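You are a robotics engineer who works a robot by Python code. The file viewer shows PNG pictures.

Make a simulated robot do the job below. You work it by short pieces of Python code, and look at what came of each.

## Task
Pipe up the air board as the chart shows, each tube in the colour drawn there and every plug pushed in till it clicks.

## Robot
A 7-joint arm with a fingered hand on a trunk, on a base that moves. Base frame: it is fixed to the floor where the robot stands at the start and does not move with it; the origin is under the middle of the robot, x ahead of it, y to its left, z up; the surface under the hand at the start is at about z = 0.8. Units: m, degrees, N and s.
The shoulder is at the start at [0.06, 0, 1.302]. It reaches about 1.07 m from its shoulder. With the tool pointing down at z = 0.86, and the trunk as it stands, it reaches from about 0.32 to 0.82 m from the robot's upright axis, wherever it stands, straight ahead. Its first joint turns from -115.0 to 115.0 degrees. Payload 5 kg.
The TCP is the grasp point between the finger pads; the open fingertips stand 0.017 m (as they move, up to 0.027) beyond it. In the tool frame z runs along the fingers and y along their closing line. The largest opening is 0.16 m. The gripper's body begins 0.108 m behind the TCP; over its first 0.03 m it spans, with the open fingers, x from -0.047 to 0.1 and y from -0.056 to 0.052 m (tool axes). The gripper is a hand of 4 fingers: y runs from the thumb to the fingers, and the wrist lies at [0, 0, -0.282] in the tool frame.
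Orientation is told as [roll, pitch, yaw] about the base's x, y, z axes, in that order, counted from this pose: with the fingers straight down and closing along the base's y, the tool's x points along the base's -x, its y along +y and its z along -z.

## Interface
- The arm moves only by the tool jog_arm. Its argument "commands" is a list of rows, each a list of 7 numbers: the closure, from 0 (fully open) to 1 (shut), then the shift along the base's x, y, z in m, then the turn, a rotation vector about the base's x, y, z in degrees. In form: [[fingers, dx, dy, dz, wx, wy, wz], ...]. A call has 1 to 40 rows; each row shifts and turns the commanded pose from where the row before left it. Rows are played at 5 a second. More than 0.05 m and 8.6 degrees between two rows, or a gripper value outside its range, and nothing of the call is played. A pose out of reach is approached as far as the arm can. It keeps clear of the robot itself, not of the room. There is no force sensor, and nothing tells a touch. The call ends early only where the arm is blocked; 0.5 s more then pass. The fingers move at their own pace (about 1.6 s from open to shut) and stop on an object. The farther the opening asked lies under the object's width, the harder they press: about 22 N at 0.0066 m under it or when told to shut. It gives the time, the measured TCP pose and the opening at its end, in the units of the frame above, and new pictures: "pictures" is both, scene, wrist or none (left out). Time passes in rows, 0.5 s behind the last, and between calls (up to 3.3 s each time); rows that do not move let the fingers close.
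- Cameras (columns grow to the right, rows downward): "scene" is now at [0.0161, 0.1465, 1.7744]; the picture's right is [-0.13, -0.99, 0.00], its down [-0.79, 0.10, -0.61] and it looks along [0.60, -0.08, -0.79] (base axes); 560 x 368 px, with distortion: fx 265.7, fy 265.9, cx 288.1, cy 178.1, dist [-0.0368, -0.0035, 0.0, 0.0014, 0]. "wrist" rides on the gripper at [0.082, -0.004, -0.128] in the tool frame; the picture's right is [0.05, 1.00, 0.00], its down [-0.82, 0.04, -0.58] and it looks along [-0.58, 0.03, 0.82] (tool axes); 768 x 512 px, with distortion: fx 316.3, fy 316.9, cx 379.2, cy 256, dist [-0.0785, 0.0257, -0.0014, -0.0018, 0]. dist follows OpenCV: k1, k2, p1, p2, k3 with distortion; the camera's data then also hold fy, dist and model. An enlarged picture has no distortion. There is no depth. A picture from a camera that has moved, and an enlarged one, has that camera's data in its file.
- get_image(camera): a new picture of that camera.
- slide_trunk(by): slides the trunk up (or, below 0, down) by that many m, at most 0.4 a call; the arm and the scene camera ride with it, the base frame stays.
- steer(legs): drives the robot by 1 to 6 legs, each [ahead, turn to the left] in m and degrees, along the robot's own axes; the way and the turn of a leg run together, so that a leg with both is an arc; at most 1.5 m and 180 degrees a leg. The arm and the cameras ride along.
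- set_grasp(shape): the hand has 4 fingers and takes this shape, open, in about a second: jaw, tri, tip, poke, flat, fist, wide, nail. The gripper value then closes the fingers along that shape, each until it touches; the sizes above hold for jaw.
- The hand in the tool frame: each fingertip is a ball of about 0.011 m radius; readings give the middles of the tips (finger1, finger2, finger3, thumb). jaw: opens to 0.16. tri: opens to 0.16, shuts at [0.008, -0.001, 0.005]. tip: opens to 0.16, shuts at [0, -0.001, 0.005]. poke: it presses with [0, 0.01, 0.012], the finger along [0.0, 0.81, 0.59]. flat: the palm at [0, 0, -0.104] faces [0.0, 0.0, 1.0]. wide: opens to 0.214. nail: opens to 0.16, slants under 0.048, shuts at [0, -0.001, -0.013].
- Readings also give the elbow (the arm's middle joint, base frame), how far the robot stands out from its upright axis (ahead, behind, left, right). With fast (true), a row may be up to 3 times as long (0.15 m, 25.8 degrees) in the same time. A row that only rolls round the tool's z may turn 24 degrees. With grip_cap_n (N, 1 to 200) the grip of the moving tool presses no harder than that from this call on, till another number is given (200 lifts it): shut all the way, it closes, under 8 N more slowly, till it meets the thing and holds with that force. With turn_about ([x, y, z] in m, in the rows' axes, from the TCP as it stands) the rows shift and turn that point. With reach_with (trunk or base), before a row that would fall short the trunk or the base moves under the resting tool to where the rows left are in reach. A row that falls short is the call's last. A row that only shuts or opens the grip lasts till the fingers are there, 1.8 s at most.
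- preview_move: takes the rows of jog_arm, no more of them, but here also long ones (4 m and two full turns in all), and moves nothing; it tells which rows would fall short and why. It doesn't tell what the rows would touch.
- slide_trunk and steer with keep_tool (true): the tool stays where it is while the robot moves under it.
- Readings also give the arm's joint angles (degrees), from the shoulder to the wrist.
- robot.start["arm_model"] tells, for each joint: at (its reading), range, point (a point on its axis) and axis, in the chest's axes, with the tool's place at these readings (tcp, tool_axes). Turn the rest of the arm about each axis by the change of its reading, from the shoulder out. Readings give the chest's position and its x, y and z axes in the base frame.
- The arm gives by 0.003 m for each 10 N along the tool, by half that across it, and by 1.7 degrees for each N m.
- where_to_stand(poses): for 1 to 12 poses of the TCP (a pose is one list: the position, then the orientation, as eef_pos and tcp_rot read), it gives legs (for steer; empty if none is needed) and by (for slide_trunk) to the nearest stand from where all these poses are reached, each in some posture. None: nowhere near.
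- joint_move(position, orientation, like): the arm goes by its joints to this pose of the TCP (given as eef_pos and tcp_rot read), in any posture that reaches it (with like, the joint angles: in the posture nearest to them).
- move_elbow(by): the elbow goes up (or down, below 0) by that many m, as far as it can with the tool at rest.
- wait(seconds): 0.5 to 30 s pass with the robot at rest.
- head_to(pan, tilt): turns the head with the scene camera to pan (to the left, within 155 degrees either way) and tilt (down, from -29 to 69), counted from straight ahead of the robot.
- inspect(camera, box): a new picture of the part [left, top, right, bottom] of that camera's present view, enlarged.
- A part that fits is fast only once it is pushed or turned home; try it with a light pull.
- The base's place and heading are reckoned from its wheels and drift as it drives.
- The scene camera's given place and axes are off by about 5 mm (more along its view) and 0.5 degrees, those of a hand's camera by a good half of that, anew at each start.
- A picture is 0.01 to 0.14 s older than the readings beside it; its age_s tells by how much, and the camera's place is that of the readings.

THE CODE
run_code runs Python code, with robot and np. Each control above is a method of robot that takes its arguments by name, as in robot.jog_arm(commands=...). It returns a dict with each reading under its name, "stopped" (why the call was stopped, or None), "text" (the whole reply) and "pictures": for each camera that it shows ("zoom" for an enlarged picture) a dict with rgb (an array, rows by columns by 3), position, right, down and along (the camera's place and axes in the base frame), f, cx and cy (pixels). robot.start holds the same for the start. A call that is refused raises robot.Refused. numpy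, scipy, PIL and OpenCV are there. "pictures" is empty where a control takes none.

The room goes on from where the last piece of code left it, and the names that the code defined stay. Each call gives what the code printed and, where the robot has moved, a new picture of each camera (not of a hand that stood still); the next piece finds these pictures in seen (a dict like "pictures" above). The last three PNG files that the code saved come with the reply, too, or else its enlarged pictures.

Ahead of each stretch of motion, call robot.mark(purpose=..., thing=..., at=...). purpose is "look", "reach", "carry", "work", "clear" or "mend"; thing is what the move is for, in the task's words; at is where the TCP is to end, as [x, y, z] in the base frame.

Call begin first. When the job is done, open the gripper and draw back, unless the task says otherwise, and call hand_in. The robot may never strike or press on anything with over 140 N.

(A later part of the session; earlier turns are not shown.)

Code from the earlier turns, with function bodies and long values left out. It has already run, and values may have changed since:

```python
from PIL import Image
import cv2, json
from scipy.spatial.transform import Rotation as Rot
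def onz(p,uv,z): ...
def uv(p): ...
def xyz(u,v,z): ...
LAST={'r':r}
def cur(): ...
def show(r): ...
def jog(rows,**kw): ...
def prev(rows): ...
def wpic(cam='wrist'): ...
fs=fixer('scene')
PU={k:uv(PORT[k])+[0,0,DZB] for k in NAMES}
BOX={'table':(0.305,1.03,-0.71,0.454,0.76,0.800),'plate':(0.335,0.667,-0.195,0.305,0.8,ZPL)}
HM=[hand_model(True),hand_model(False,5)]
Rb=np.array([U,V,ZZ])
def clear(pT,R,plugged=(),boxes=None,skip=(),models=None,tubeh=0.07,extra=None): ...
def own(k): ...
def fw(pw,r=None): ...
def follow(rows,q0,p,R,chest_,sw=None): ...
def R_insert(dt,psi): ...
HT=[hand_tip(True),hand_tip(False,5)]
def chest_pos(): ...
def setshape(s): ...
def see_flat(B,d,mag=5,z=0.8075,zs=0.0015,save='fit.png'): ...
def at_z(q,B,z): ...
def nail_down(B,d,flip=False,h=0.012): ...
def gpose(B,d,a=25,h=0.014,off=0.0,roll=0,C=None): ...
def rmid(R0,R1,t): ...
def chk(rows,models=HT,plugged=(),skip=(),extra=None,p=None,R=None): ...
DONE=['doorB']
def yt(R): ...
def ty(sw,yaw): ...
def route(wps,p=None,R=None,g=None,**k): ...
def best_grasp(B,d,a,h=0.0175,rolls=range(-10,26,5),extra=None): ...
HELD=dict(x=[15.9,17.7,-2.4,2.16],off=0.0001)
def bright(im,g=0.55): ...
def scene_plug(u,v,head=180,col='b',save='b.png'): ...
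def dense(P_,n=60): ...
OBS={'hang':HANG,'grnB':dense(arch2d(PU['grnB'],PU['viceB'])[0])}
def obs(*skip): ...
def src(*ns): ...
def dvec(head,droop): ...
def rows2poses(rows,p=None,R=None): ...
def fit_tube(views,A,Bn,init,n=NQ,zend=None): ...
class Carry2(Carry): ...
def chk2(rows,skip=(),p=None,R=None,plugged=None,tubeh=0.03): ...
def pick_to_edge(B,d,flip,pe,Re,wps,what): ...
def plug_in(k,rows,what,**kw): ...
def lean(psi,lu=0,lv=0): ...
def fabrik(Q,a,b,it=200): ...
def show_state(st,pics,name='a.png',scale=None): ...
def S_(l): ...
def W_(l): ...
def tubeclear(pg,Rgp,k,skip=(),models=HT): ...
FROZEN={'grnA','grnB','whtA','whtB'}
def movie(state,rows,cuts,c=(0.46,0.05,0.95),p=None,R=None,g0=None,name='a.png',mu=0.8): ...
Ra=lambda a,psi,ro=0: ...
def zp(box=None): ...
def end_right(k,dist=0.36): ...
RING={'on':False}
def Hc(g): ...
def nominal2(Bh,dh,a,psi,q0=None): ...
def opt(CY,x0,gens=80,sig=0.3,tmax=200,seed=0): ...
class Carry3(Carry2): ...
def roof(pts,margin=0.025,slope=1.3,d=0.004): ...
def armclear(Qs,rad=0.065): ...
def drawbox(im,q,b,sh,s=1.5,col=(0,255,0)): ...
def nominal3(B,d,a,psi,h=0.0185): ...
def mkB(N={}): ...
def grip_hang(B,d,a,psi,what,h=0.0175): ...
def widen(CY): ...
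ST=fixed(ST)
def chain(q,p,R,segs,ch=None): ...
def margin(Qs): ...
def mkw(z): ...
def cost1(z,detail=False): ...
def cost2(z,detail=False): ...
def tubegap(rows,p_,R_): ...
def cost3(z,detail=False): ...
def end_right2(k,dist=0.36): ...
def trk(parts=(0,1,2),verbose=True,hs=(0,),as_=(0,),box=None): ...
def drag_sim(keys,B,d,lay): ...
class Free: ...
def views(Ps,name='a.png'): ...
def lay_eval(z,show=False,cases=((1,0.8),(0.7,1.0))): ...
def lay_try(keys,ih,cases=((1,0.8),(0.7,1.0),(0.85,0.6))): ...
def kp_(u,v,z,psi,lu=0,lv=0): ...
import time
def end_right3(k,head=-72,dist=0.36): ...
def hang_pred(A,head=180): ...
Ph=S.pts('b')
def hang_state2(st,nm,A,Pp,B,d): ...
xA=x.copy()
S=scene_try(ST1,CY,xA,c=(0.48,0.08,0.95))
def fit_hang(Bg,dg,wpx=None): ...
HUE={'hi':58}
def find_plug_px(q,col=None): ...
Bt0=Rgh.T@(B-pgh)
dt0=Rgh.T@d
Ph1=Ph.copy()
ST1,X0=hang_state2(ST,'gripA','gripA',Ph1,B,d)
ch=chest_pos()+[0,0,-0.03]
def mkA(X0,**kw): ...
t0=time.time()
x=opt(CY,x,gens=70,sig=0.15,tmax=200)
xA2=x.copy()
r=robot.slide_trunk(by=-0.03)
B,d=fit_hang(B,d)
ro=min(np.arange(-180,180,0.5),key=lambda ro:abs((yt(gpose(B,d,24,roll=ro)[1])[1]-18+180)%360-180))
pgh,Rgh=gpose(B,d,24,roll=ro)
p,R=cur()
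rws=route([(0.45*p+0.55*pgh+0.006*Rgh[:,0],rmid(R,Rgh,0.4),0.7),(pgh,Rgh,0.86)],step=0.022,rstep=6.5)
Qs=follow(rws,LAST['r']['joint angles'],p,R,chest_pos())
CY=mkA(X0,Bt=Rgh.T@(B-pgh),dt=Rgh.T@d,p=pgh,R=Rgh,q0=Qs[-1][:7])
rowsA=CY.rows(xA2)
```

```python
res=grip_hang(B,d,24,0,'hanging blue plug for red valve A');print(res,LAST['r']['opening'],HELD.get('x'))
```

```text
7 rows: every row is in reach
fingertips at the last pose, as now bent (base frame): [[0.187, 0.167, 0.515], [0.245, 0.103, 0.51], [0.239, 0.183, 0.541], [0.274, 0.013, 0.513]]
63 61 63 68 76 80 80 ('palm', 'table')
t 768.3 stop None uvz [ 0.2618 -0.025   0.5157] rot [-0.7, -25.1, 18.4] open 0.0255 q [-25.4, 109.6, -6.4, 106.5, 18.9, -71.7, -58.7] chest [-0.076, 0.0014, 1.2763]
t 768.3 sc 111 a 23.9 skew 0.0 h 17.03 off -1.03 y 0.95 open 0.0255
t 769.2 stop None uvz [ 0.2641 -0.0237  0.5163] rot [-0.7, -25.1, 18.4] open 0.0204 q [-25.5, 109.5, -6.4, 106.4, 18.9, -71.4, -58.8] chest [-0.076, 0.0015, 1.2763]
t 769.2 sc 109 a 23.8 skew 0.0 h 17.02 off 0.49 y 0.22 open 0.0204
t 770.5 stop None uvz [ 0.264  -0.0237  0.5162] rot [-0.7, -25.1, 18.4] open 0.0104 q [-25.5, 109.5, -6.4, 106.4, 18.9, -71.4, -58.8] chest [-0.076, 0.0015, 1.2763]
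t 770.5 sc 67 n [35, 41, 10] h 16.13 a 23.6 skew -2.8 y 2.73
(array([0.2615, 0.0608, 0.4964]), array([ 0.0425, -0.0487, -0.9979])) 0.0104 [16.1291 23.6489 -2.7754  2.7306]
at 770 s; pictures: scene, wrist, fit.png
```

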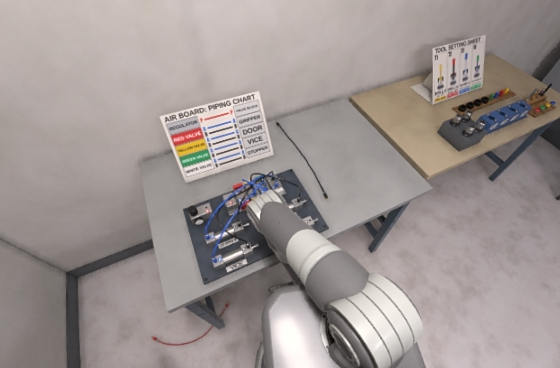

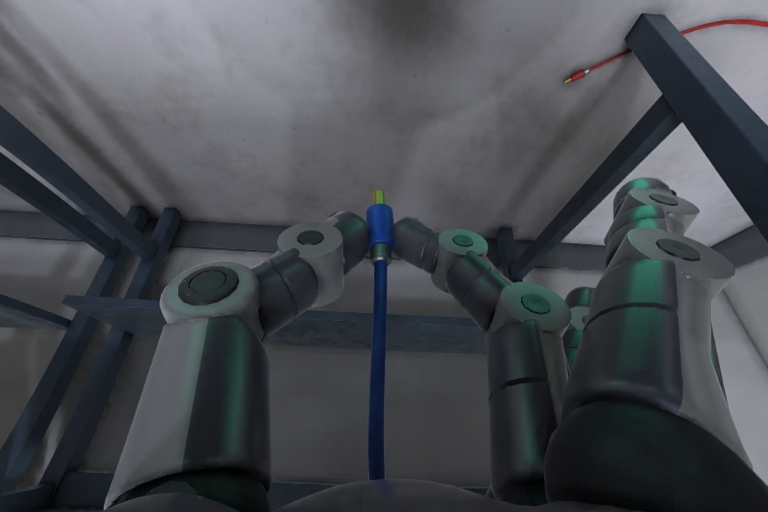

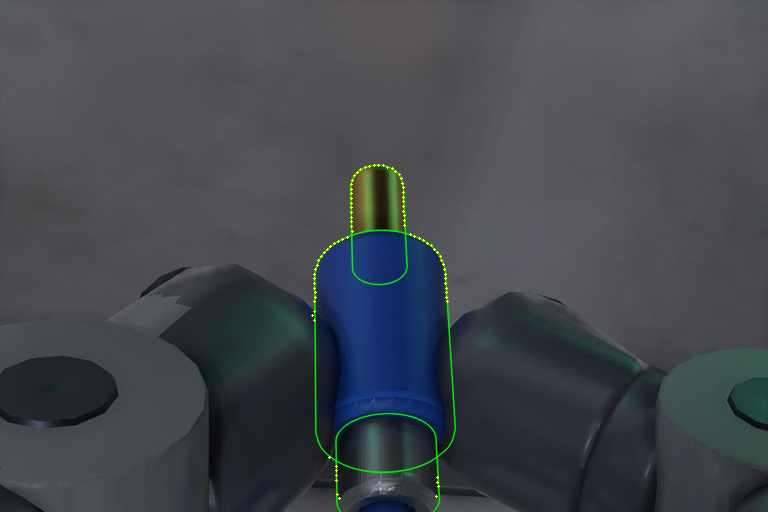

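```python
HUE['hi']=32
trk()
CY=widen(Carry2('redA',X0,38,-120,K=8,port='gripA',soft=obs()));rows=CY.rows(xA2)
mx=max(np.linalg.norm(r_[1:4]) for r_ in rows),max(np.linalg.norm(r_[4:7]) for r_ in rows);print(mx)
t=prev(rows)
if mx[0]<0.05 and mx[1]<8.6 and 'every row' in t and HELD['s']>45 and abs(HELD['x'][1]-23.6)<3:
    ok=plug_in('redA',rows,'blue tube to red valve port A');print(ok,DONE)
```

```text
t 770.5 sc 66 n [35, 41, 10] h 16.13 a 23.7 skew -2.8 y 2.73
(np.float64(0.04567502521631029), np.float64(7.531338948908839))
38 rows: every row is in reach
fingertips at the last pose, as now bent (base frame): [[0.634, 0.239, 0.9], [0.534, 0.237, 0.899], [0.618, 0.186, 0.924], [0.505, 0.248, 0.9]]
t 778.6 stop None uvz [0.5706 0.07   0.9038] rot [2.9, -23.6, -108.5] open 0.0103 q [-11.2, 68.8, 35.9, 73.8, 152.5, -87.8, -74.9] chest [-0.0758, 0.0005, 1.2738]
t 778.6 sc 63 n [36, 40, 14] h 16.45 a 24.8 skew -2.2 y 2.71
seen ['redA', 'P', 'redB'] shift [ 2.22 -1.12  0.4 ] sd [0.12 0.5  0.51] chi 1.3
tip-hole fwd -0.21 left -1.58 up 9.42 | tilt pin fwd -1.1 left 0.5 | gap 22.31
t 781.9 sc 63 n [37, 39, 14] h 16.29 a 25.9 skew -2.3 y 2.69
tip-hole fwd -0.20 left 0.18 up 2.65 | tilt pin fwd -2.1 left 0.4 | gap 15.54
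t 784.2 sc 50 n [38, 13] h 15.85 a 25.6 skew -2.8 y 2.63
tip-hole fwd -0.31 left 0.11 up -3.30 | tilt pin fwd -1.9 left -0.1 | gap 9.59
t 785.3 sc 40 n [37, 10] h 15.03 a 24.3 skew -3.6 y 2.82
tip-hole fwd 0.25 left 0.06 up -14.03 | tilt pin fwd -0.5 left -0.7 | gap -1.13
t 786.2 sc 50 n [43, 15] h 16.16 a 24.5 skew -3.2 y 2.78
tip-hole fwd 0.40 left -0.00 up -14.08 | tilt pin fwd -0.7 left -0.5 | gap -1.19
pull: plug moved -0.06 mm, hand rose 1.08 mm; t 786.2
True ['doorB', 'grnB', 'viceB', 'viceA', 'whtB', 'stopB', 'whtA', 'grnA', 'stopA', 'doorA', 'yelA', 'yelB', 'gripA', 'redA']
at 786 s; pictures: scene, wrist, fit.png
```

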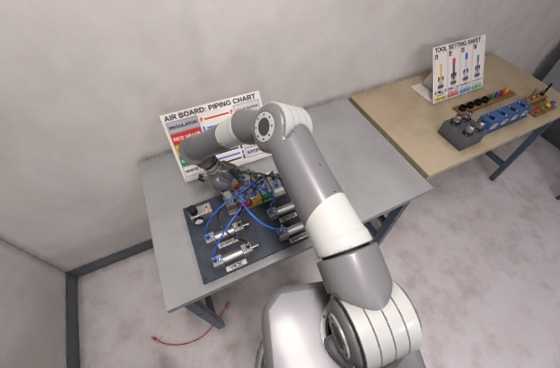

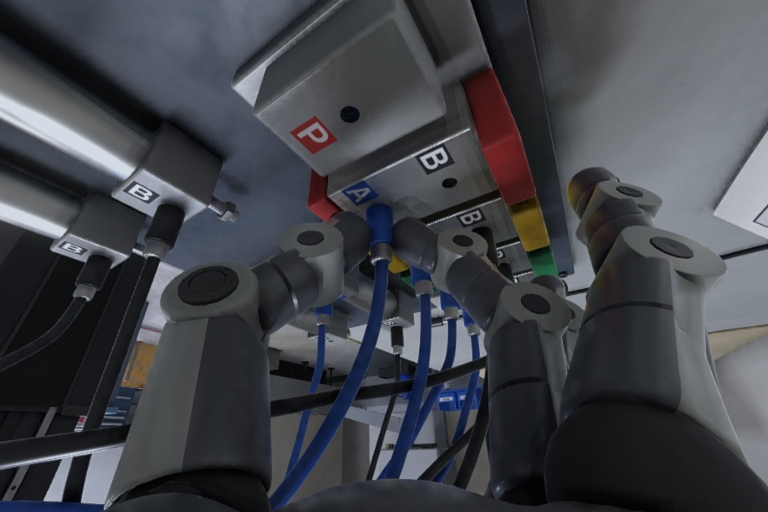

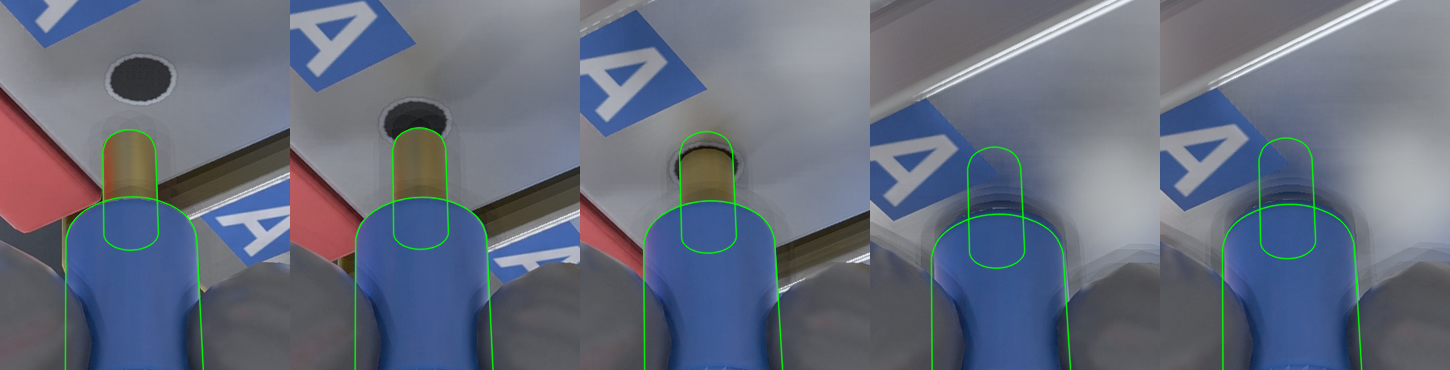

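```python
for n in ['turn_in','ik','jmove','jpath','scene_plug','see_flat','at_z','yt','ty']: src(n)
print(LAST['r']['joint angles'],uv(cur()[0]));print({k:np.round(v,3).tolist() for k,v in BOX.items()})
```

```text
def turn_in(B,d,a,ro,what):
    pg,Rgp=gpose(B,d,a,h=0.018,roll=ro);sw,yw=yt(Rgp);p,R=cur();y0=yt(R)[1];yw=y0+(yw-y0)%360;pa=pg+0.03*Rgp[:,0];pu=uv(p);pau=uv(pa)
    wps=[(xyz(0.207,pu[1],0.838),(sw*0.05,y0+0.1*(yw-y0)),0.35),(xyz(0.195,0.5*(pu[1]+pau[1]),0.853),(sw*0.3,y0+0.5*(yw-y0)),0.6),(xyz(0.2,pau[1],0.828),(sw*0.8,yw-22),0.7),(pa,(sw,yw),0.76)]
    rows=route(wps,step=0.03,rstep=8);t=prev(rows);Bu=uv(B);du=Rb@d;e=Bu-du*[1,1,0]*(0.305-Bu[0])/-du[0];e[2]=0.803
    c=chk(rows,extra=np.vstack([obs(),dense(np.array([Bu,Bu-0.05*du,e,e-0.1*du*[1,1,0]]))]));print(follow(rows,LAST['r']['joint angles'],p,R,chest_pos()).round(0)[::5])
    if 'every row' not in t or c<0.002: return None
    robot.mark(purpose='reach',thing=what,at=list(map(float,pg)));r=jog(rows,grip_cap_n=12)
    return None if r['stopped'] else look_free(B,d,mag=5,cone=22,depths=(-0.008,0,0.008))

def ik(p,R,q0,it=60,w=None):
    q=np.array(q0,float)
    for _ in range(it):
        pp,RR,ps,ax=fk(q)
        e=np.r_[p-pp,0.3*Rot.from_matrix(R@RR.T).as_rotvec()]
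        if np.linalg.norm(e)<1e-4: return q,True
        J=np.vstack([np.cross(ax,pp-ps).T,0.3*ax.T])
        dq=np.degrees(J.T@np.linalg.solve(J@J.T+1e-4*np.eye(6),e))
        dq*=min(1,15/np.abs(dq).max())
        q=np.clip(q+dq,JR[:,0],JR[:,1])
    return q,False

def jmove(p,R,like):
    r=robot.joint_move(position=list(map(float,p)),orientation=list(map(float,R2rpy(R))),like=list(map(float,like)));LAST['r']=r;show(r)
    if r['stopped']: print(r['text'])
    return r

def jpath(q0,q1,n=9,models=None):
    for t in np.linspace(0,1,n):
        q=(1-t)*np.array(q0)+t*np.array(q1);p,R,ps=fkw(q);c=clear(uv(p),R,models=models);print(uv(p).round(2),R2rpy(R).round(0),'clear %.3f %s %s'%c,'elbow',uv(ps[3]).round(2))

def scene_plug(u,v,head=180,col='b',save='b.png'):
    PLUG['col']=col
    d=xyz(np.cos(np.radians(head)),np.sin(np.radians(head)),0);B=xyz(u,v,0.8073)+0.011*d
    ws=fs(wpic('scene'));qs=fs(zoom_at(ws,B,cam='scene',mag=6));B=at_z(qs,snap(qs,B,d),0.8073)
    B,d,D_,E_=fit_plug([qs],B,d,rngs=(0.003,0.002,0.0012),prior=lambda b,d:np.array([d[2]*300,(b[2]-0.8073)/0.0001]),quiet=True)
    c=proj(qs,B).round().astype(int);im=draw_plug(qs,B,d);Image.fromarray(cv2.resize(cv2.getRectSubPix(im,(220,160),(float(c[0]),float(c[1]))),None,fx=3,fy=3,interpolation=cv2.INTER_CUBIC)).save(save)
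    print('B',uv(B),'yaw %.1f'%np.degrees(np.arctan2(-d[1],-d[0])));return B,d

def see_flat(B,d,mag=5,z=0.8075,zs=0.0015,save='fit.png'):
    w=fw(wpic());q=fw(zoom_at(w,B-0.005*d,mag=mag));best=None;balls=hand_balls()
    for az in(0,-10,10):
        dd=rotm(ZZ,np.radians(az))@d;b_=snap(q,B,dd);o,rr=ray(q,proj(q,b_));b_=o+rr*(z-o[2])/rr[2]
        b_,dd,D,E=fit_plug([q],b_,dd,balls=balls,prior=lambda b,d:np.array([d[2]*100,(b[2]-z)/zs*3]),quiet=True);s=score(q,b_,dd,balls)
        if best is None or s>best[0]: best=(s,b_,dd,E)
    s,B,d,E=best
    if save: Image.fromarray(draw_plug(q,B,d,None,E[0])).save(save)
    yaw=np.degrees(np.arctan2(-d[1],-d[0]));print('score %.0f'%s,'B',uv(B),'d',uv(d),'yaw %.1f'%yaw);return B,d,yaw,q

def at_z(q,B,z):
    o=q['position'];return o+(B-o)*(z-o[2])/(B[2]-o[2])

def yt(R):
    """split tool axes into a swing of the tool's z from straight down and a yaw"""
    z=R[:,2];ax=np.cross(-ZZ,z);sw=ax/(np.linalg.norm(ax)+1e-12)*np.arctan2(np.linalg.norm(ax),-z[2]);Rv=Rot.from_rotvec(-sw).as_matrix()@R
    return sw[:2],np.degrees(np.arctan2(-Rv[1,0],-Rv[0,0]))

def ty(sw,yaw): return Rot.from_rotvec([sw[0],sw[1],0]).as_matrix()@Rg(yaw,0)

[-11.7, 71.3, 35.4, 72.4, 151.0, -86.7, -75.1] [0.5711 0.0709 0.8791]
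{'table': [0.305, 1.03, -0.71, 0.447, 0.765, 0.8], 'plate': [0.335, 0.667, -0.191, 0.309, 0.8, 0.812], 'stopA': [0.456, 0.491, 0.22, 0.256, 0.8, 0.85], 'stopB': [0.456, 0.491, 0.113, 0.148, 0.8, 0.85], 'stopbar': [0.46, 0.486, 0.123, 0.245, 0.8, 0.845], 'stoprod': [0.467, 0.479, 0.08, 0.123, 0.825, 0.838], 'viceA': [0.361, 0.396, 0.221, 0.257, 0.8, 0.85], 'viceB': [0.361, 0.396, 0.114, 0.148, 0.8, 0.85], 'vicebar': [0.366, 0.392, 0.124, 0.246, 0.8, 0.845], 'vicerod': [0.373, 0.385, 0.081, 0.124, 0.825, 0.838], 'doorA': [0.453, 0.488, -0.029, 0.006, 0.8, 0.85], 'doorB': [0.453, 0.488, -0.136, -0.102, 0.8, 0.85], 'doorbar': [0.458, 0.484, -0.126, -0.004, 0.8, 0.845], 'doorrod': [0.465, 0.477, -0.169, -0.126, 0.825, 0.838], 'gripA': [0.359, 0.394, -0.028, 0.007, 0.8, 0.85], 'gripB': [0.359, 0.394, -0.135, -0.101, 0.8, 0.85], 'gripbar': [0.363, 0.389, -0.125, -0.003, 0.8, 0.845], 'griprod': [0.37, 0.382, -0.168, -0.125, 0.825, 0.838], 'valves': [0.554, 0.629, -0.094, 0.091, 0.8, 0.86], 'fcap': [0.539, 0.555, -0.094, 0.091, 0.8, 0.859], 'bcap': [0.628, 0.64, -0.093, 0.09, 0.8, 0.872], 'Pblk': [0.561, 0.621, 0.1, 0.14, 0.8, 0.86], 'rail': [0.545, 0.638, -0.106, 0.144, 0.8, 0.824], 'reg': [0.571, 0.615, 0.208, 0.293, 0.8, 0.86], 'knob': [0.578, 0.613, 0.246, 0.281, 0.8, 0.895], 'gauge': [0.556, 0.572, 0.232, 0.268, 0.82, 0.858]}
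at 786 s; pictures: none, as the robot has not moved
```

```python
st_=S.state();print(type(st_),list(st_.keys()))
ST['gripA']=('gripA','redA',fabrik(st_['gripA'][2],PU['gripA']+[0,0,0.03],PU['redA']+[0,0,0.03]));OBS['gripA']=dense(ST['gripA'][2],100)
Bk,dk=scene_plug(0.476,-0.258,180,col='k');print(Rb@dk)
p,R=cur();q0=LAST['r']['joint angles']
def L(psi,lu=0,lv=0): 
    sw,y=yt(lean(psi,lu,lv));return (sw,y+360*np.round((psi+18-y)/360))
pn,Rn=nail_down(Bk,dk*[1,1,0],True);hov=pn+[0,0,0.06];print(uv(pn),yt(Rn)[1])
y0=yt(R)[1];print(y0)
wps=[(xyz(0.592,0.10,0.895),L(-126,-13,-19),0.84),(xyz(0.635,0.135,0.96),L(-128,-8,-12),0.8),(xyz(0.685,0.06,1.04),L(-138,2,-4),0.8),(xyz(0.675,-0.13,1.04),L(-155,4,0),0.8),(xyz(0.56,-0.25,0.95),L(-172,0,0),0.8),(hov,(np.zeros(2),yt(Rn)[1]-360*(yt(Rn)[1]>0)),0.8)]
rowsX=[[0.86,0,0,-0.004,0,0,0]]+route(wps,p=p+[0,0,-0.004],R=R,g=0.86,step=0.035)
prev(rowsX);chk2(rowsX);chk(rowsX,extra=obs())
Qs=follow(rowsX,q0,p,R,chest_pos());print(Qs[::5].round(0),Qs[-1].round(0))
```

```text
<class 'dict'> ['grnB', 'grnA', 'whtB', 'doorB', 'whtA', 'doorA', 'gripA']
no pin seen
B [ 0.465  -0.258   0.8073] yaw 18.0
[-1.  0.  0.]
[ 0.48   -0.2592  0.7972] -162.0
-107.78874944471836
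24 rows: every row is in reach
fingertips at the last pose, as now bent (base frame): [[0.595, -0.179, 0.856], [0.542, -0.113, 0.855], [0.538, -0.198, 0.857], [0.533, -0.084, 0.858]]
 rigid -1 7 18 42 73 101 118 123 124 125 128 133 145 144 144 141 138 139 140 125 103 81 55 41 ('thumb', 'Pblk')
-1 6 19 42 68 81 86 94 99 98 97 103 111 113 117 118 121 125 123 106 88 73 54 41 ('thumb', 'valves')
[[-12.  72.  35.  72. 151. -87. -75.   1.]
 [-12.  67.  42.  61. 159. -90. -78.   1.]
 [  6.  60.  44.  68. 158. -77. -82.   1.]
 [ 22.  58.  43.  73. 160. -71. -83.   1.]
 [ 32.  58.  35.  89. 153. -55. -78.   1.]] [ 32.  60.  30.  97. 145. -42. -74.   1.]
at 786 s; pictures: scene, wrist, b.png
```

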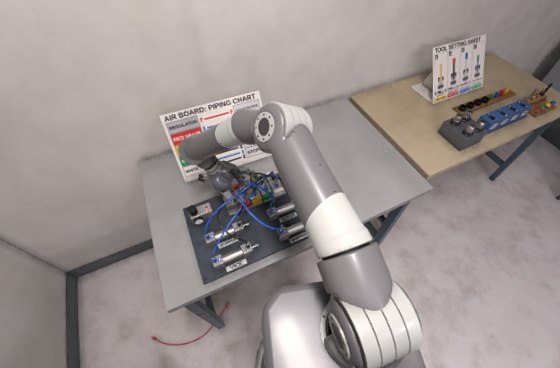

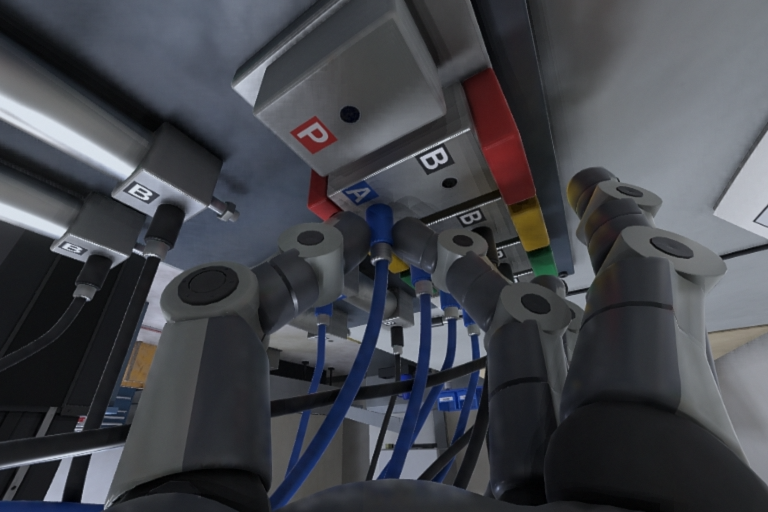

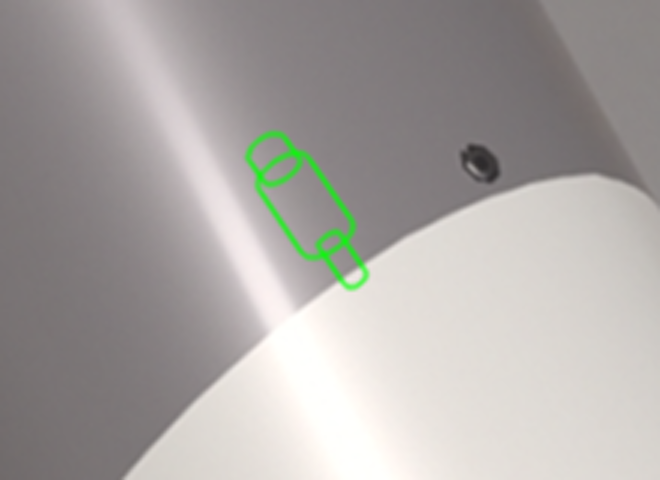

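```python
ve=-0.35
Be=xyz(0.222,ve,0.762);de=dvec(8,33)
print(best_grasp(Be,de,22,rolls=range(-10,41,5)))
pg,Rgp=gpose(Be,de,22,roll=15);sw,yw=yt(Rgp);print(uv(pg),np.degrees(sw),yw)
Bt0=Rgp.T@(Be-pg);dt0=Rgp.T@de
q1=Qs[-1][:7];Rn_=ty(np.zeros(2),-162)
segs=[[(pn,(np.zeros(2),-162),1)],[(xyz(0.38,-0.31,0.835),(np.zeros(2),-158),1),(xyz(0.217,ve,0.794),(np.zeros(2),-154),1)],
 [(xyz(0.2,ve,0.84),(sw*0.05,-175),0.4),(xyz(0.19,ve,0.85),(sw*0.3,-245),0.6),(xyz(0.2,ve,0.825),(sw*0.8,yw-360+22),0.7),(pg,(sw,yw-360),0.86)]]
out=[];q=q1;pp,RR=hov,Rn_;yprev=-162
def route2(wps,p,R,y0,g=1,**k):
    """as route, but the start yaw is given, so that turns of any size are kept"""
    sw,yw=yt(R);sh=y0-yw;sh=360*np.round(sh/360)
    return route([(a,(b[0],b[1]-sh),c) for a,b,c in wps],p=p,R=R,g=g,**k)
allrows=[]
for s_ in segs:
    rows=route2(s_,pp,RR,yprev,step=0.04,rstep=8);Q_=follow(rows,q,pp,RR,chest_pos());q=Q_[-1][:7];print(Q_[::5].round(0),Q_[-1].round(0));pp,RR,yprev=s_[-1][0],ty(*s_[-1][1]),s_[-1][1][1];allrows.append(rows)
q_g=q
for psi in range(60,181,10):
    Ri=R_insert(dt0,0);Rk=Rb.T@Rot.from_rotvec([0,0,psi],degrees=True).as_matrix()@Rb@Ri;o=[]
    for hz in (0,0.023):
        pk=xyz(*PU['gripB'])+[0,0,hz]-Rk@Bt0;o.append((round(clear(uv(pk),Rk,DONE,skip=own('gripB'),models=HT[:1],tubeh=0.03)[0]*1e3),tuple(tubeclear(pk,Rk,'gripB',models=HT[:1]))))
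    rows=route2([(xyz(0.3,-0.25,0.87),(0.5*sw+0.5*yt(Rk)[0],0.5*(yw-360)+0.5*(psi+18-360)),1),(pk,(yt(Rk)[0],psi+18-360),1)],pg,Rgp,yw-360,step=0.04,rstep=8);Q_=follow(rows,q_g,pg,Rgp,chest_pos())
    print(psi,[(a,round(b[0]*1e3),b[1]) for a,b in o],Q_[-1].round(0),margin([Q_])[0].min(),Q_[:,7].min())
```

```text
a 22 [(np.float64(-5.0), -10), (np.float64(-0.9), -5), (np.float64(2.9), 0), (np.float64(7.4), 5), (np.float64(7.9), 10), (np.float64(3.9), 15), (np.float64(-0.1), 20), (np.float64(-4.8), 25), (np.float64(-9.0), 30), (np.float64(-11.7), 35), (np.float64(-14.2), 40)]
10
[ 0.2348 -0.3482  0.775 ] [-10.2514  34.5675] 38.16000757738351
[[ 31.  63.  28.  95. 143. -40. -73.   1.]] [ 30.  67.  26.  93. 141. -38. -73.   1.]
[[ 32.  65.  26.  95. 140. -37. -75.   1.]
 [ 50.  56.  24. 114. 129. -27. -88.   1.]] [ 54.  57.  16. 118. 117. -16. -91.   1.]
[[ 54.  55.  16. 119. 120. -17. -89.   1.]
 [ 50.  49.  12. 122. 139. -20. -65.   1.]
 [ 40.  48.   3. 120. 157. -23. -38.   1.]
 [ 30.  52.  -3. 113. 164. -35.   4.   1.]
 [ 26.  64.   1.  98. 164. -55.  56.   1.]] [ 26.  72.   4.  89. 164. -63.  73.   1.]
60 [(16, 52, 'doorB'), (39, 50, 'doorB')] [ 52.  53.  39. 127. 150. -18.  26.   1.] 1.0 1.0
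70 [(16, 42, 'doorB'), (39, 40, 'doorB')] [ 54.  55.  42. 124. 151. -26.  20.   1.] 1.0 1.0
80 [(16, 31, 'doorB'), (39, 29, 'doorB')] [ 54.  57.  44. 120. 151. -34.  14.   1.] 0.0 1.0
90 [(17, 21, 'doorB'), (39, 19, 'doorB')] [ 53.  60.  46. 117. 152. -41.   8.   1.] 0.0 1.0
100 [(17, 17, 'doorB'), (39, 12, 'doorB')] [ 52.  61.  47. 115. 152. -48.   3.   1.] 0.0 1.0
110 [(17, 15, 'doorB'), (39, 11, 'doorB')] [ 51.  63.  49. 112. 152. -54.  -2.   1.] 0.0 1.0
120 [(16, 11, 'doorB'), (39, 6, 'doorB')] [ 49.  65.  50. 110. 151. -60.  -7.   1.] 0.0 1.0
130 [(16, 12, 'doorB'), (39, 7, 'doorB')] [ 48.  66.  51. 108. 150. -65. -11.   1.] 1.0 1.0
140 [(15, 7, 'doorB'), (38, 6, 'doorB')] [ 46.  67.  52. 107. 149. -70. -16.   1.] 1.0 1.0
150 [(15, -4, 'doorB'), (38, 5, 'doorB')] [ 44.  68.  52. 106. 148. -74. -21.   1.] 1.0 1.0
160 [(15, -16, 'doorB'), (38, -7, 'doorB')] [ 42.  68.  53. 106. 146. -77. -26.   1.] 1.0 1.0
170 [(15, -28, 'doorB'), (38, -18, 'doorB')] [ 40.  69.  54. 106. 144. -80. -31.   1.] 1.0 1.0
180 [(15, -24, 'doorB'), (38, -30, 'doorB')] [ 39.  69.  54. 107. 142. -82. -36.   1.] 1.0 1.0
at 786 s; pictures: none, as the robot has not moved
```

```python
def coarse(rows,n=40):
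    idx=np.unique(np.linspace(0,len(rows),min(n,len(rows))+1).round().astype(int));out=[]
    for a,b in zip(idx[:-1],idx[1:]):
        Rr=Rot.identity();dp=np.zeros(3)
        for r_ in rows[a:b]: Rr=Rot.from_rotvec(r_[4:7],degrees=True)*Rr;dp+=r_[1:4]
        out.append([rows[b-1][0]]+list(map(float,dp))+list(map(float,Rr.as_rotvec(degrees=True))))
    return out
def pv(rows): 
    t=robot.preview_move(commands=coarse(rows))['text'].split('\n')[0];print(len(rows),t);return 'every row' in t
for psi in range(0,61,10):
    Ri=R_insert(dt0,0);Rk=Rb.T@Rot.from_rotvec([0,0,psi],degrees=True).as_matrix()@Rb@Ri;o=[]
    for hz in (0,0.023):
        pk=xyz(*PU['gripB'])+[0,0,hz]-Rk@Bt0;c=clear(uv(pk),Rk,DONE,skip=own('gripB'),models=HT[:1],tubeh=0.03);o.append((round(c[0]*1e3),c[1:],tuple(tubeclear(pk,Rk,'gripB',models=HT[:1]))))
    print(psi,[(a,c,round(b[0]*1e3),b[1]) for a,c,b in o])
pg,Rgp=gpose(Be,de,22,roll=10);sw,yw=yt(Rgp)
psi=35;Rk=Rb.T@Rot.from_rotvec([0,0,psi],degrees=True).as_matrix()@Rb@R_insert(dt0,0);pk=xyz(*PU['gripB'])+[0,0,0.023]-Rk@Bt0
base=rowsX+allrows[0]+allrows[1];pe=xyz(0.217,ve,0.794);Re=ty(np.zeros(2),-154)
for sh in (0,-360):
    y1=yw+sh
    rt=route2([(xyz(0.207,ve,0.838),(sw*0.05,-154+0.1*(y1+154)),0.4),(xyz(0.195,ve,0.853),(sw*0.3,-154+0.5*(y1+154)),0.6),(xyz(0.2,ve,0.828),(sw*0.8,-154+0.88*(y1+154)),0.7),(pg,(sw,y1),0.86)],pe,Re,-154,step=0.04,rstep=8)
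    rc=route2([(xyz(0.2,-0.27,0.82),(0.7*sw+0.3*yt(Rk)[0],y1+5),1),(xyz(0.28,-0.16,0.9),(0.3*sw+0.7*yt(Rk)[0],y1+12),1),(pk,(yt(Rk)[0],psi+18+sh),1)],pg,Rgp,y1,step=0.04,rstep=8)
    print(sh,len(base),len(rt),len(rc));pv(base+rt);pv(base+rt+rc)
    Q_=follow(rt+rc,follow(base,q0,p,R,chest_pos())[-1][:7],pe,Re,chest_pos());print(Q_[::4].round(0))
```

```text
0 [(4, ('f1', 'gripA'), 21, 'gripA'), (20, ('f1', 'gripA'), 20, 'gripA')]
10 [(6, ('f3', 'plug gripA'), 10, 'gripA'), (15, ('f3', 'plug gripA'), 8, 'gripA')]
20 [(7, ('f3', 'plug gripA'), 11, 'gripA'), (16, ('f3', 'plug gripA'), 10, 'gripA')]
30 [(15, ('thumb', 'griprod'), 24, 'gripA'), (27, ('f3', 'plug gripA'), 23, 'gripA')]
40 [(15, ('thumb', 'griprod'), 40, 'gripA'), (38, ('thumb', 'griprod'), 40, 'gripA')]
50 [(15, ('thumb', 'griprod'), 58, 'gripA'), (38, ('thumb', 'griprod'), 58, 'gripA')]
60 [(16, ('thumb', 'griprod'), 52, 'doorB'), (39, ('thumb', 'griprod'), 50, 'doorB')]
0 35 26 11
61 would fall short: row 36, 37, 38, 39, 40 (row 36: the arm would meet the robot's body; short by 0.005 m and 12.0 degrees; another posture of the arm reaches the last pose; with reach_with the robot looks for a place from which the rows are in reach)
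72 would fall short: row 30, 31, 32, 33, 34, 35, 36, 37, 38, 39, 40 (row 30: the arm would meet the robot's body; short by 0.002 m and 4.0 degrees; another posture of the arm reaches the last pose; with reach_with the robot looks for a place from which the rows are in reach)
[[  56.   56.   18.  119.  118.  -19.  -94.    1.]
 [  65.   53.   29.  121.  118.  -32. -121.    1.]
 [  69.   56.   35.  121.  118.  -42. -147.    1.]
 [  72.   60.   41.  119.  119.  -54. -172.    1.]
 [  93.  104.   76.  115.  118. -126. -172.    1.]
 [  89.  118.   83.  109.  138. -164. -172.    0.]
 [  74.  119.   82.   91.  151. -164. -172.    0.]
 [  90.  124.   81.  115.  152. -164. -172.    0.]
 [  90.  133.   91.  133.  154. -164. -172.    0.]
 [  77.  155.  107.  132.  143. -164. -172.    0.]]
-360 35 24 11
59 every row is in reach
70 every row is in reach
[[ 54.  55.  16. 119. 120. -18. -89.   1.]
 [ 51.  49.  14. 121. 136. -21. -70.   1.]
 [ 43.  48.   7. 121. 149. -22. -49.   1.]
 [ 33.  49.  -1. 118. 162. -26. -26.   1.]
 [ 27.  52.  -4. 113. 164. -35.  11.   1.]
 [ 24.  59.  -3. 105. 164. -47.  50.   1.]
 [ 25.  68.   2.  97. 162. -54.  75.   1.]
 [ 35.  46.  12. 128. 151. -25.  63.   1.]
 [ 42.  41.  27. 137. 149.  -6.  53.   1.]]
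at 786 s; pictures: scene, wrist
```

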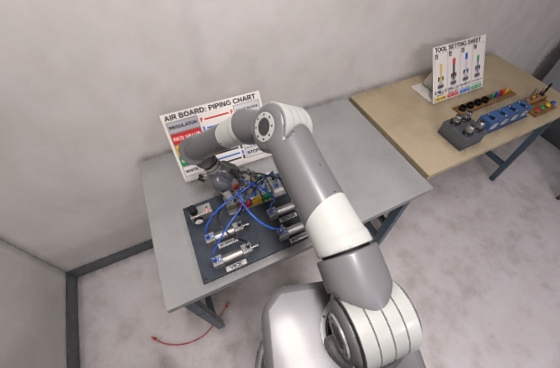

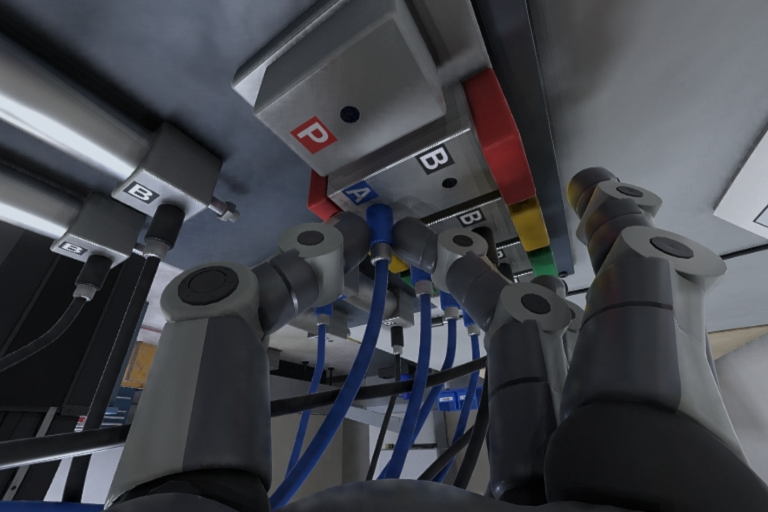

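```python
wps=[(xyz(0.592,0.10,0.895),L(-126,-13,-19),0.84),(xyz(0.635,0.13,0.955),L(-128,-8,-12),0.8),(xyz(0.675,0.055,1.02),L(-138,2,-4),0.7),(xyz(0.668,-0.13,1.015),L(-155,4,0),0.5),(xyz(0.56,-0.25,0.94),L(-172,0,0),0.3),(hov,(np.zeros(2),-162),0.2)]
rowsX=[[0.86,0,0,-0.004,0,0,0]]+route(wps,p=p+[0,0,-0.004],R=R,g=0.86,step=0.035)
RING['on']=True;t=prev(rowsX);c1=chk2(rowsX);c2=chk(rowsX,extra=obs());RING['on']=False
Hs_=[clear(p_,Rb.T@R_,DONE,models=[HM[0]],extra=obs())[0] for p_,R_ in rows2poses(rowsX,p,R)];print(np.round(np.array(Hs_)*1e3))
print(len(HM),len(HT))
```

```text
23 rows: every row is in reach
fingertips at the last pose, as now bent (base frame): [[0.594, -0.179, 0.856], [0.542, -0.113, 0.855], [0.537, -0.197, 0.857], [0.532, -0.084, 0.858]]
 rigid -1 7 18 41 70 97 115 123 123 119 119 117 115 111 106 102 102 102 100 78 55 24 10 ('thumb', 'Pblk')
-1 6 18 41 68 75 77 80 81 78 81 89 90 94 99 106 113 117 105 89 73 53 41 ('thumb', 'valves')
[ -1.  10.  22.  44.  67.  80.  79.  80.  80.  78.  80.  86.  96.  98. 101. 102. 106. 112. 102.  85.  68.  54.  44.]
2 2
at 786 s; pictures: scene, wrist
```

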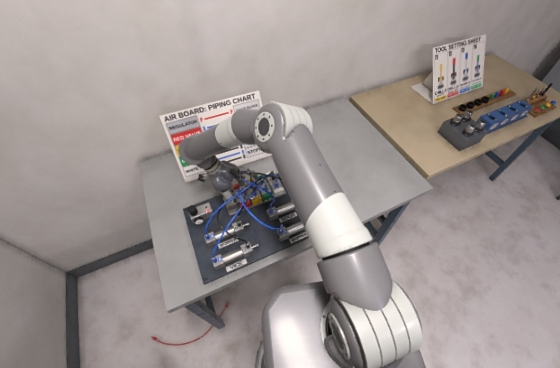

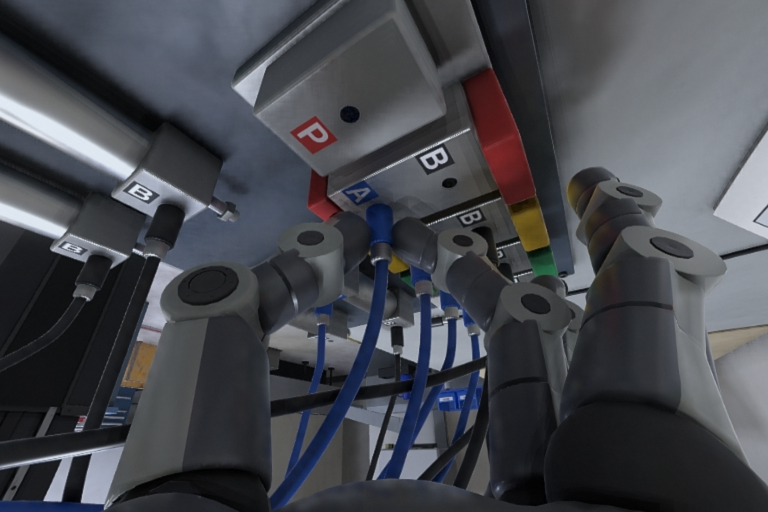

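```python
hov=xyz(0.484,-0.282,0.895)
wps=[(xyz(0.592,0.10,0.895),L(-126,-13,-19),0.84),(xyz(0.635,0.13,0.955),L(-128,-8,-12),0.8),(xyz(0.675,0.055,1.02),L(-138,2,-4),0.7),(xyz(0.668,-0.13,1.02),L(-155,4,0),0.5),(xyz(0.57,-0.26,0.96),L(-172,0,0),0.2),(hov,(np.zeros(2),-162),0.0)]
rowsX=[[0.86,0,0,-0.004,0,0,0]]+route(wps,p=p+[0,0,-0.004],R=R,g=0.86,step=0.035)
RING['on']=True;t=prev(rowsX);c1=chk2(rowsX);RING['on']=False
if 'every row' in t and c1>0.003:
    robot.mark(purpose='clear',thing='red valve A plug',at=list(map(float,wps[2][0])))
    r=jog(rowsX[:9],grip_cap_n=12)
    wA=fw(wpic());Image.fromarray(wA['rgb']).save('w.png')
    robot.mark(purpose='reach',thing='near plug of the last black tube',at=list(map(float,pn)))
    r=jog(rowsX[9:],grip_cap_n=12);setshape('nail')
    z=robot.inspect(camera='scene',box=[170,140,350,280])['pictures']['zoom'];Image.fromarray(bright(z['rgb'],0.8)).save('s.png')
```

```text
23 rows: every row is in reach
fingertips at the last pose, as now bent (base frame): [[0.606, -0.199, 0.894], [0.553, -0.133, 0.892], [0.549, -0.218, 0.895], [0.543, -0.104, 0.895]]
 rigid -1 6 18 40 69 95 114 123 123 120 120 119 120 117 114 111 111 112 112 99 78 59 46 ('thumb', 'Pblk')
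t 788.4 stop None uvz [0.6786 0.0344 1.0236] rot [4.3, -0.1, -122.0] open 0.052 q [7.2, 65.7, 56.5, 70.3, 145.6, -82.9, -73.4] chest [-0.0753, 0.0017, 1.2746]
t 791.7 stop None uvz [ 0.4832 -0.2832  0.8995] rot [0.2, 0.3, -161.8] open 0.1594 q [45.4, 63.3, 46.3, 95.8, 135.7, -56.5, -65.3] chest [-0.0768, 0.0008, 1.2753]
at 793 s; pictures: scene, wrist, w.png, s.png
```

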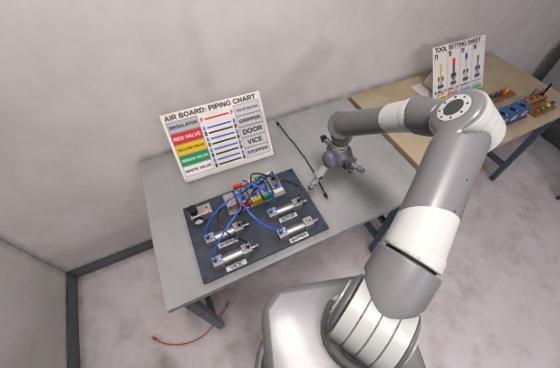

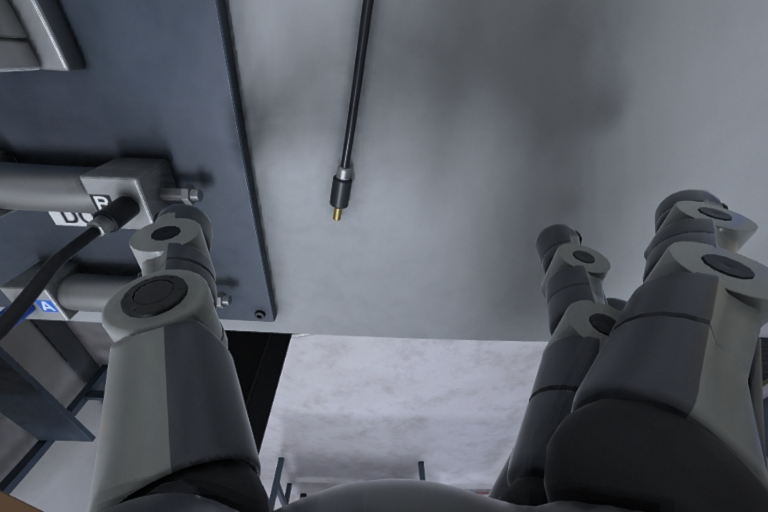

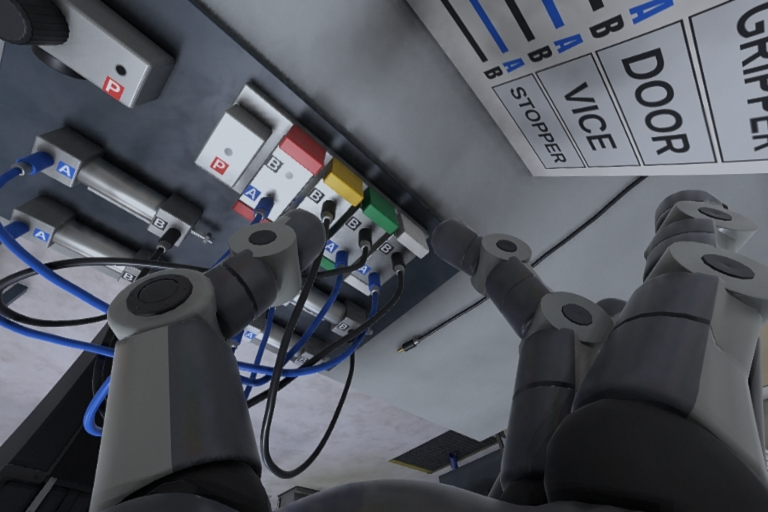

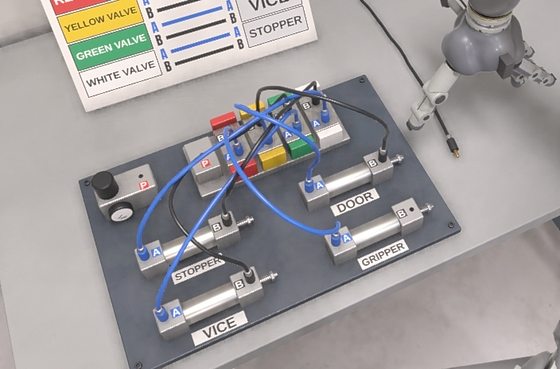

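```python
zA=fs(z)
w=fw(wpic());Bg=onz(w,(339,207),0.8073);print(uv(Bg))
B2,d2,yaw,q=see_flat(Bg,xyz(-1,0.05,0)/np.hypot(1,0.05));B2=at_z(q,B2,0.8073);print(uv(B2))
zz=fs(robot.inspect(camera='scene',box=[200,160,320,250])['pictures']['zoom'])
show_state(ST,[zz,wA])
```

```text
[ 0.4533 -0.2562  0.8073]
score 98 B [ 0.4541 -0.2557  0.8054] d [-0.9866  0.1618  0.0227] yaw 8.7
[ 0.4551 -0.2559  0.8073]
at 793 s; pictures: fit.png, a.png
```

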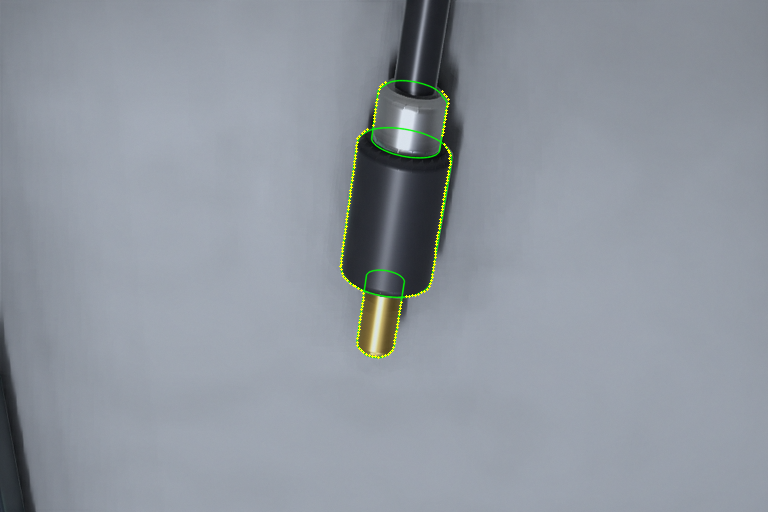

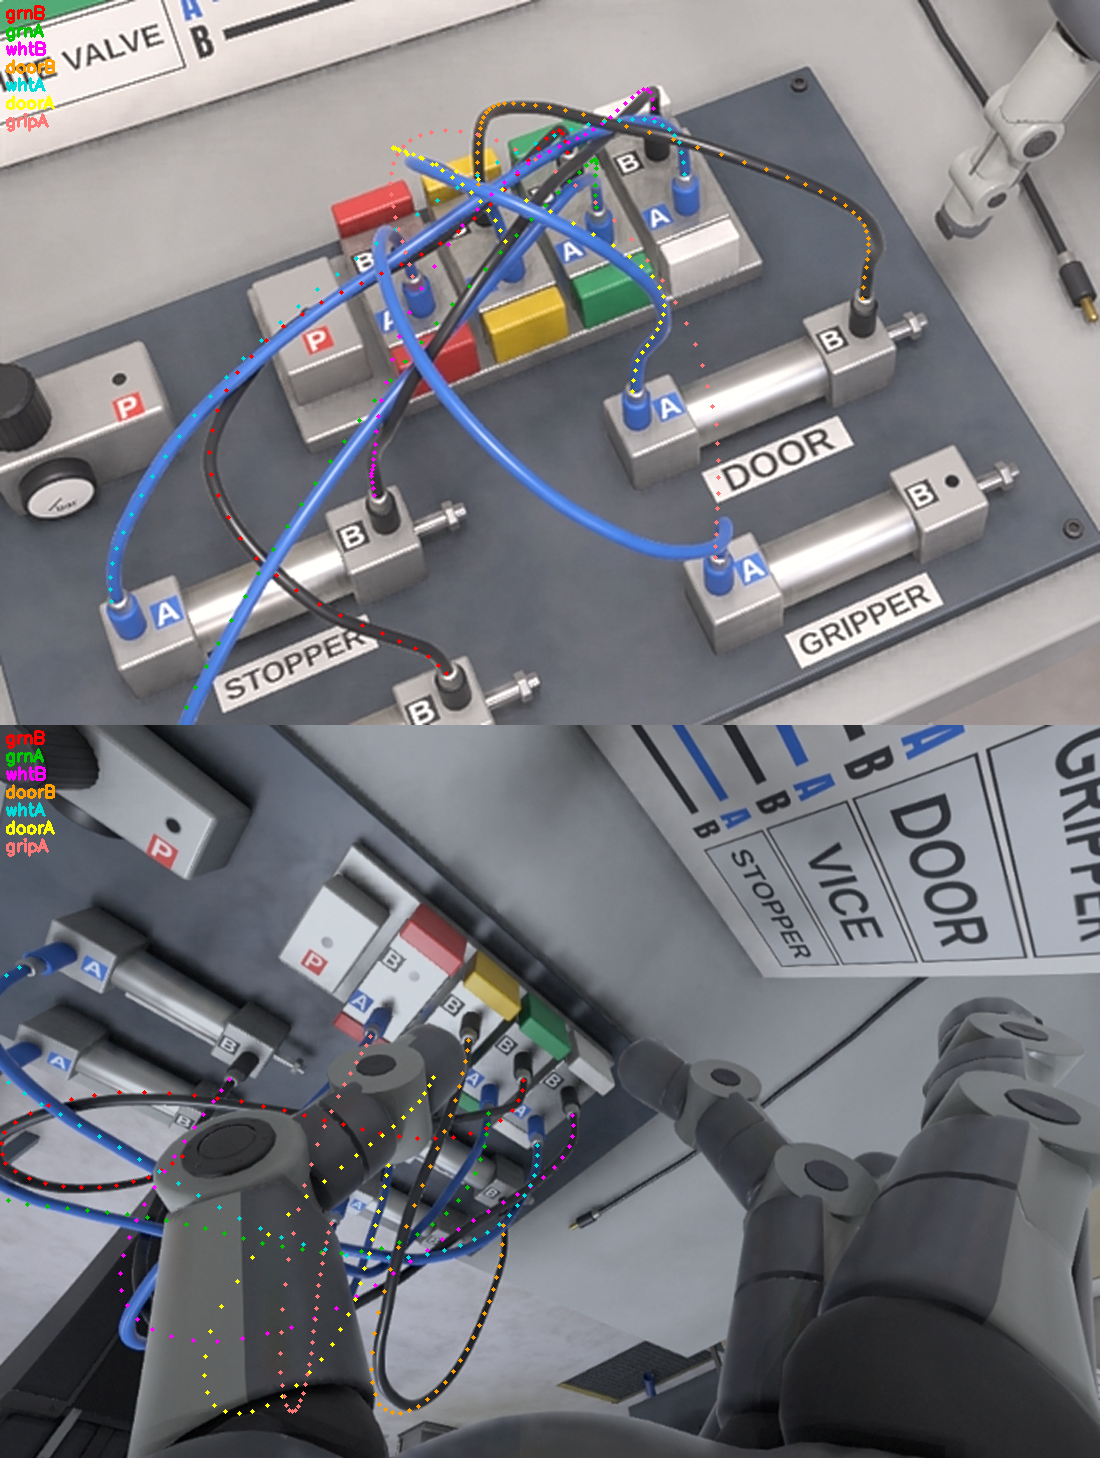

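```python
sS=1100/zz['rgb'].shape[1];sW=1100/768
P0=ST['gripA'][2].copy();s_=np.sin(np.linspace(0,np.pi,len(P0)))**2;P0=P0+np.outer(s_,[-0.05,0.05,-0.03])
Qn=fit_tube([(zz,S_([(715,548),(680,552),(620,538),(560,505),(500,455),(450,400),(410,340),(385,280),(380,240),(395,232),(410,260)])),(wA,W_([(352,1068),(335,1092),(150,1277),(130,1310),(125,1335),(138,1345)]))],'gripA','redA',P0)
print(Qn[::2].round(3));ST['gripA']=('gripA','redA',Qn);OBS['gripA']=dense(Qn,100);FROZEN.add('gripA')
ve=-0.345;pe=xyz(0.217,ve,0.794);Re=ty(np.zeros(2),-152)
d2=d2*[1,1,0];d2/=np.linalg.norm(d2);pn,Rn=nail_down(B2,d2,True);print(uv(pn),yt(Rn)[1])
robot.mark(purpose='reach',thing='near plug of the last black tube',at=list(map(float,pn)))
ok=pick_to_edge(B2,d2,True,pe,Re,[(xyz(0.41,-0.29,0.838),ty(np.zeros(2),-163),1),(xyz(0.31,-0.325,0.835),ty(np.zeros(2),-155),1)],'black plug');print(ok)
```

```text
fit cost 9.2
[[ 0.376 -0.003  0.881]
 [ 0.362  0.004  0.929]
 [ 0.347  0.029  0.97 ]
 [ 0.361  0.062  1.005]
 [ 0.402  0.085  1.024]
 [ 0.452  0.094  1.028]
 [ 0.501  0.09   1.016]
 [ 0.54   0.079  0.986]
 [ 0.562  0.07   0.941]
 [ 0.57   0.068  0.891]]
[ 0.4697 -0.2595  0.7972] -171.3164959640675
13 rows: every row is in reach
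fingertips at the last pose, as now bent (base frame): [[0.577, -0.218, 0.811], [0.542, -0.189, 0.789], [0.518, -0.226, 0.809], [0.514, -0.008, 0.792]]
t 795.4 stop None uvz [ 0.4714 -0.2583  0.8177] rot [-0.1, -0.2, -171.0] open 0.026 q [40.1, 68.8, 38.9, 95.6, 129.0, -47.6, -53.6] chest [-0.0769, 0.0009, 1.2752]
score 105 B [ 0.4541 -0.2533  0.8073] d [-0.9875  0.1568  0.0138] yaw 9.0
change [-1.7001  2.1846  0.    ]
t 797.4 stop None uvz [ 0.4694 -0.2575  0.7983] rot [0.1, 0.4, -171.0] open 0.0122 q [39.2, 70.5, 37.3, 95.4, 126.1, -45.0, -52.4] chest [-0.0762, -0.0002, 1.2755]
[[-0.0004, 0.0147, -0.0121], [0.0003, -0.0181, -0.0141]]
t 798.5 stop None uvz [ 0.468  -0.256   0.8195] rot [0.0, 0.4, -171.0] open 0.0095 q [40.1, 68.0, 38.6, 97.1, 127.9, -46.3, -52.7] chest [-0.0769, -0.0002, 1.2745]
10 rows: every row is in reach
fingertips at the last pose, as now bent (base frame): [[0.388, -0.337, 0.792], [0.321, -0.274, 0.806], [0.339, -0.373, 0.797], [0.306, -0.246, 0.808]]
11 21 24 24 23 21 17 10 22 27 ('f1', 'table')
t 801.3 stop None uvz [ 0.2159 -0.3478  0.7941] rot [-0.1, -0.2, -152.3] open 0.009 q [70.4, 63.9, 33.2, 118.3, 102.7, -34.4, -77.6] chest [-0.0757, 0.0009, 1.2762]
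True
at 803 s; pictures: scene, wrist, fit.png
```

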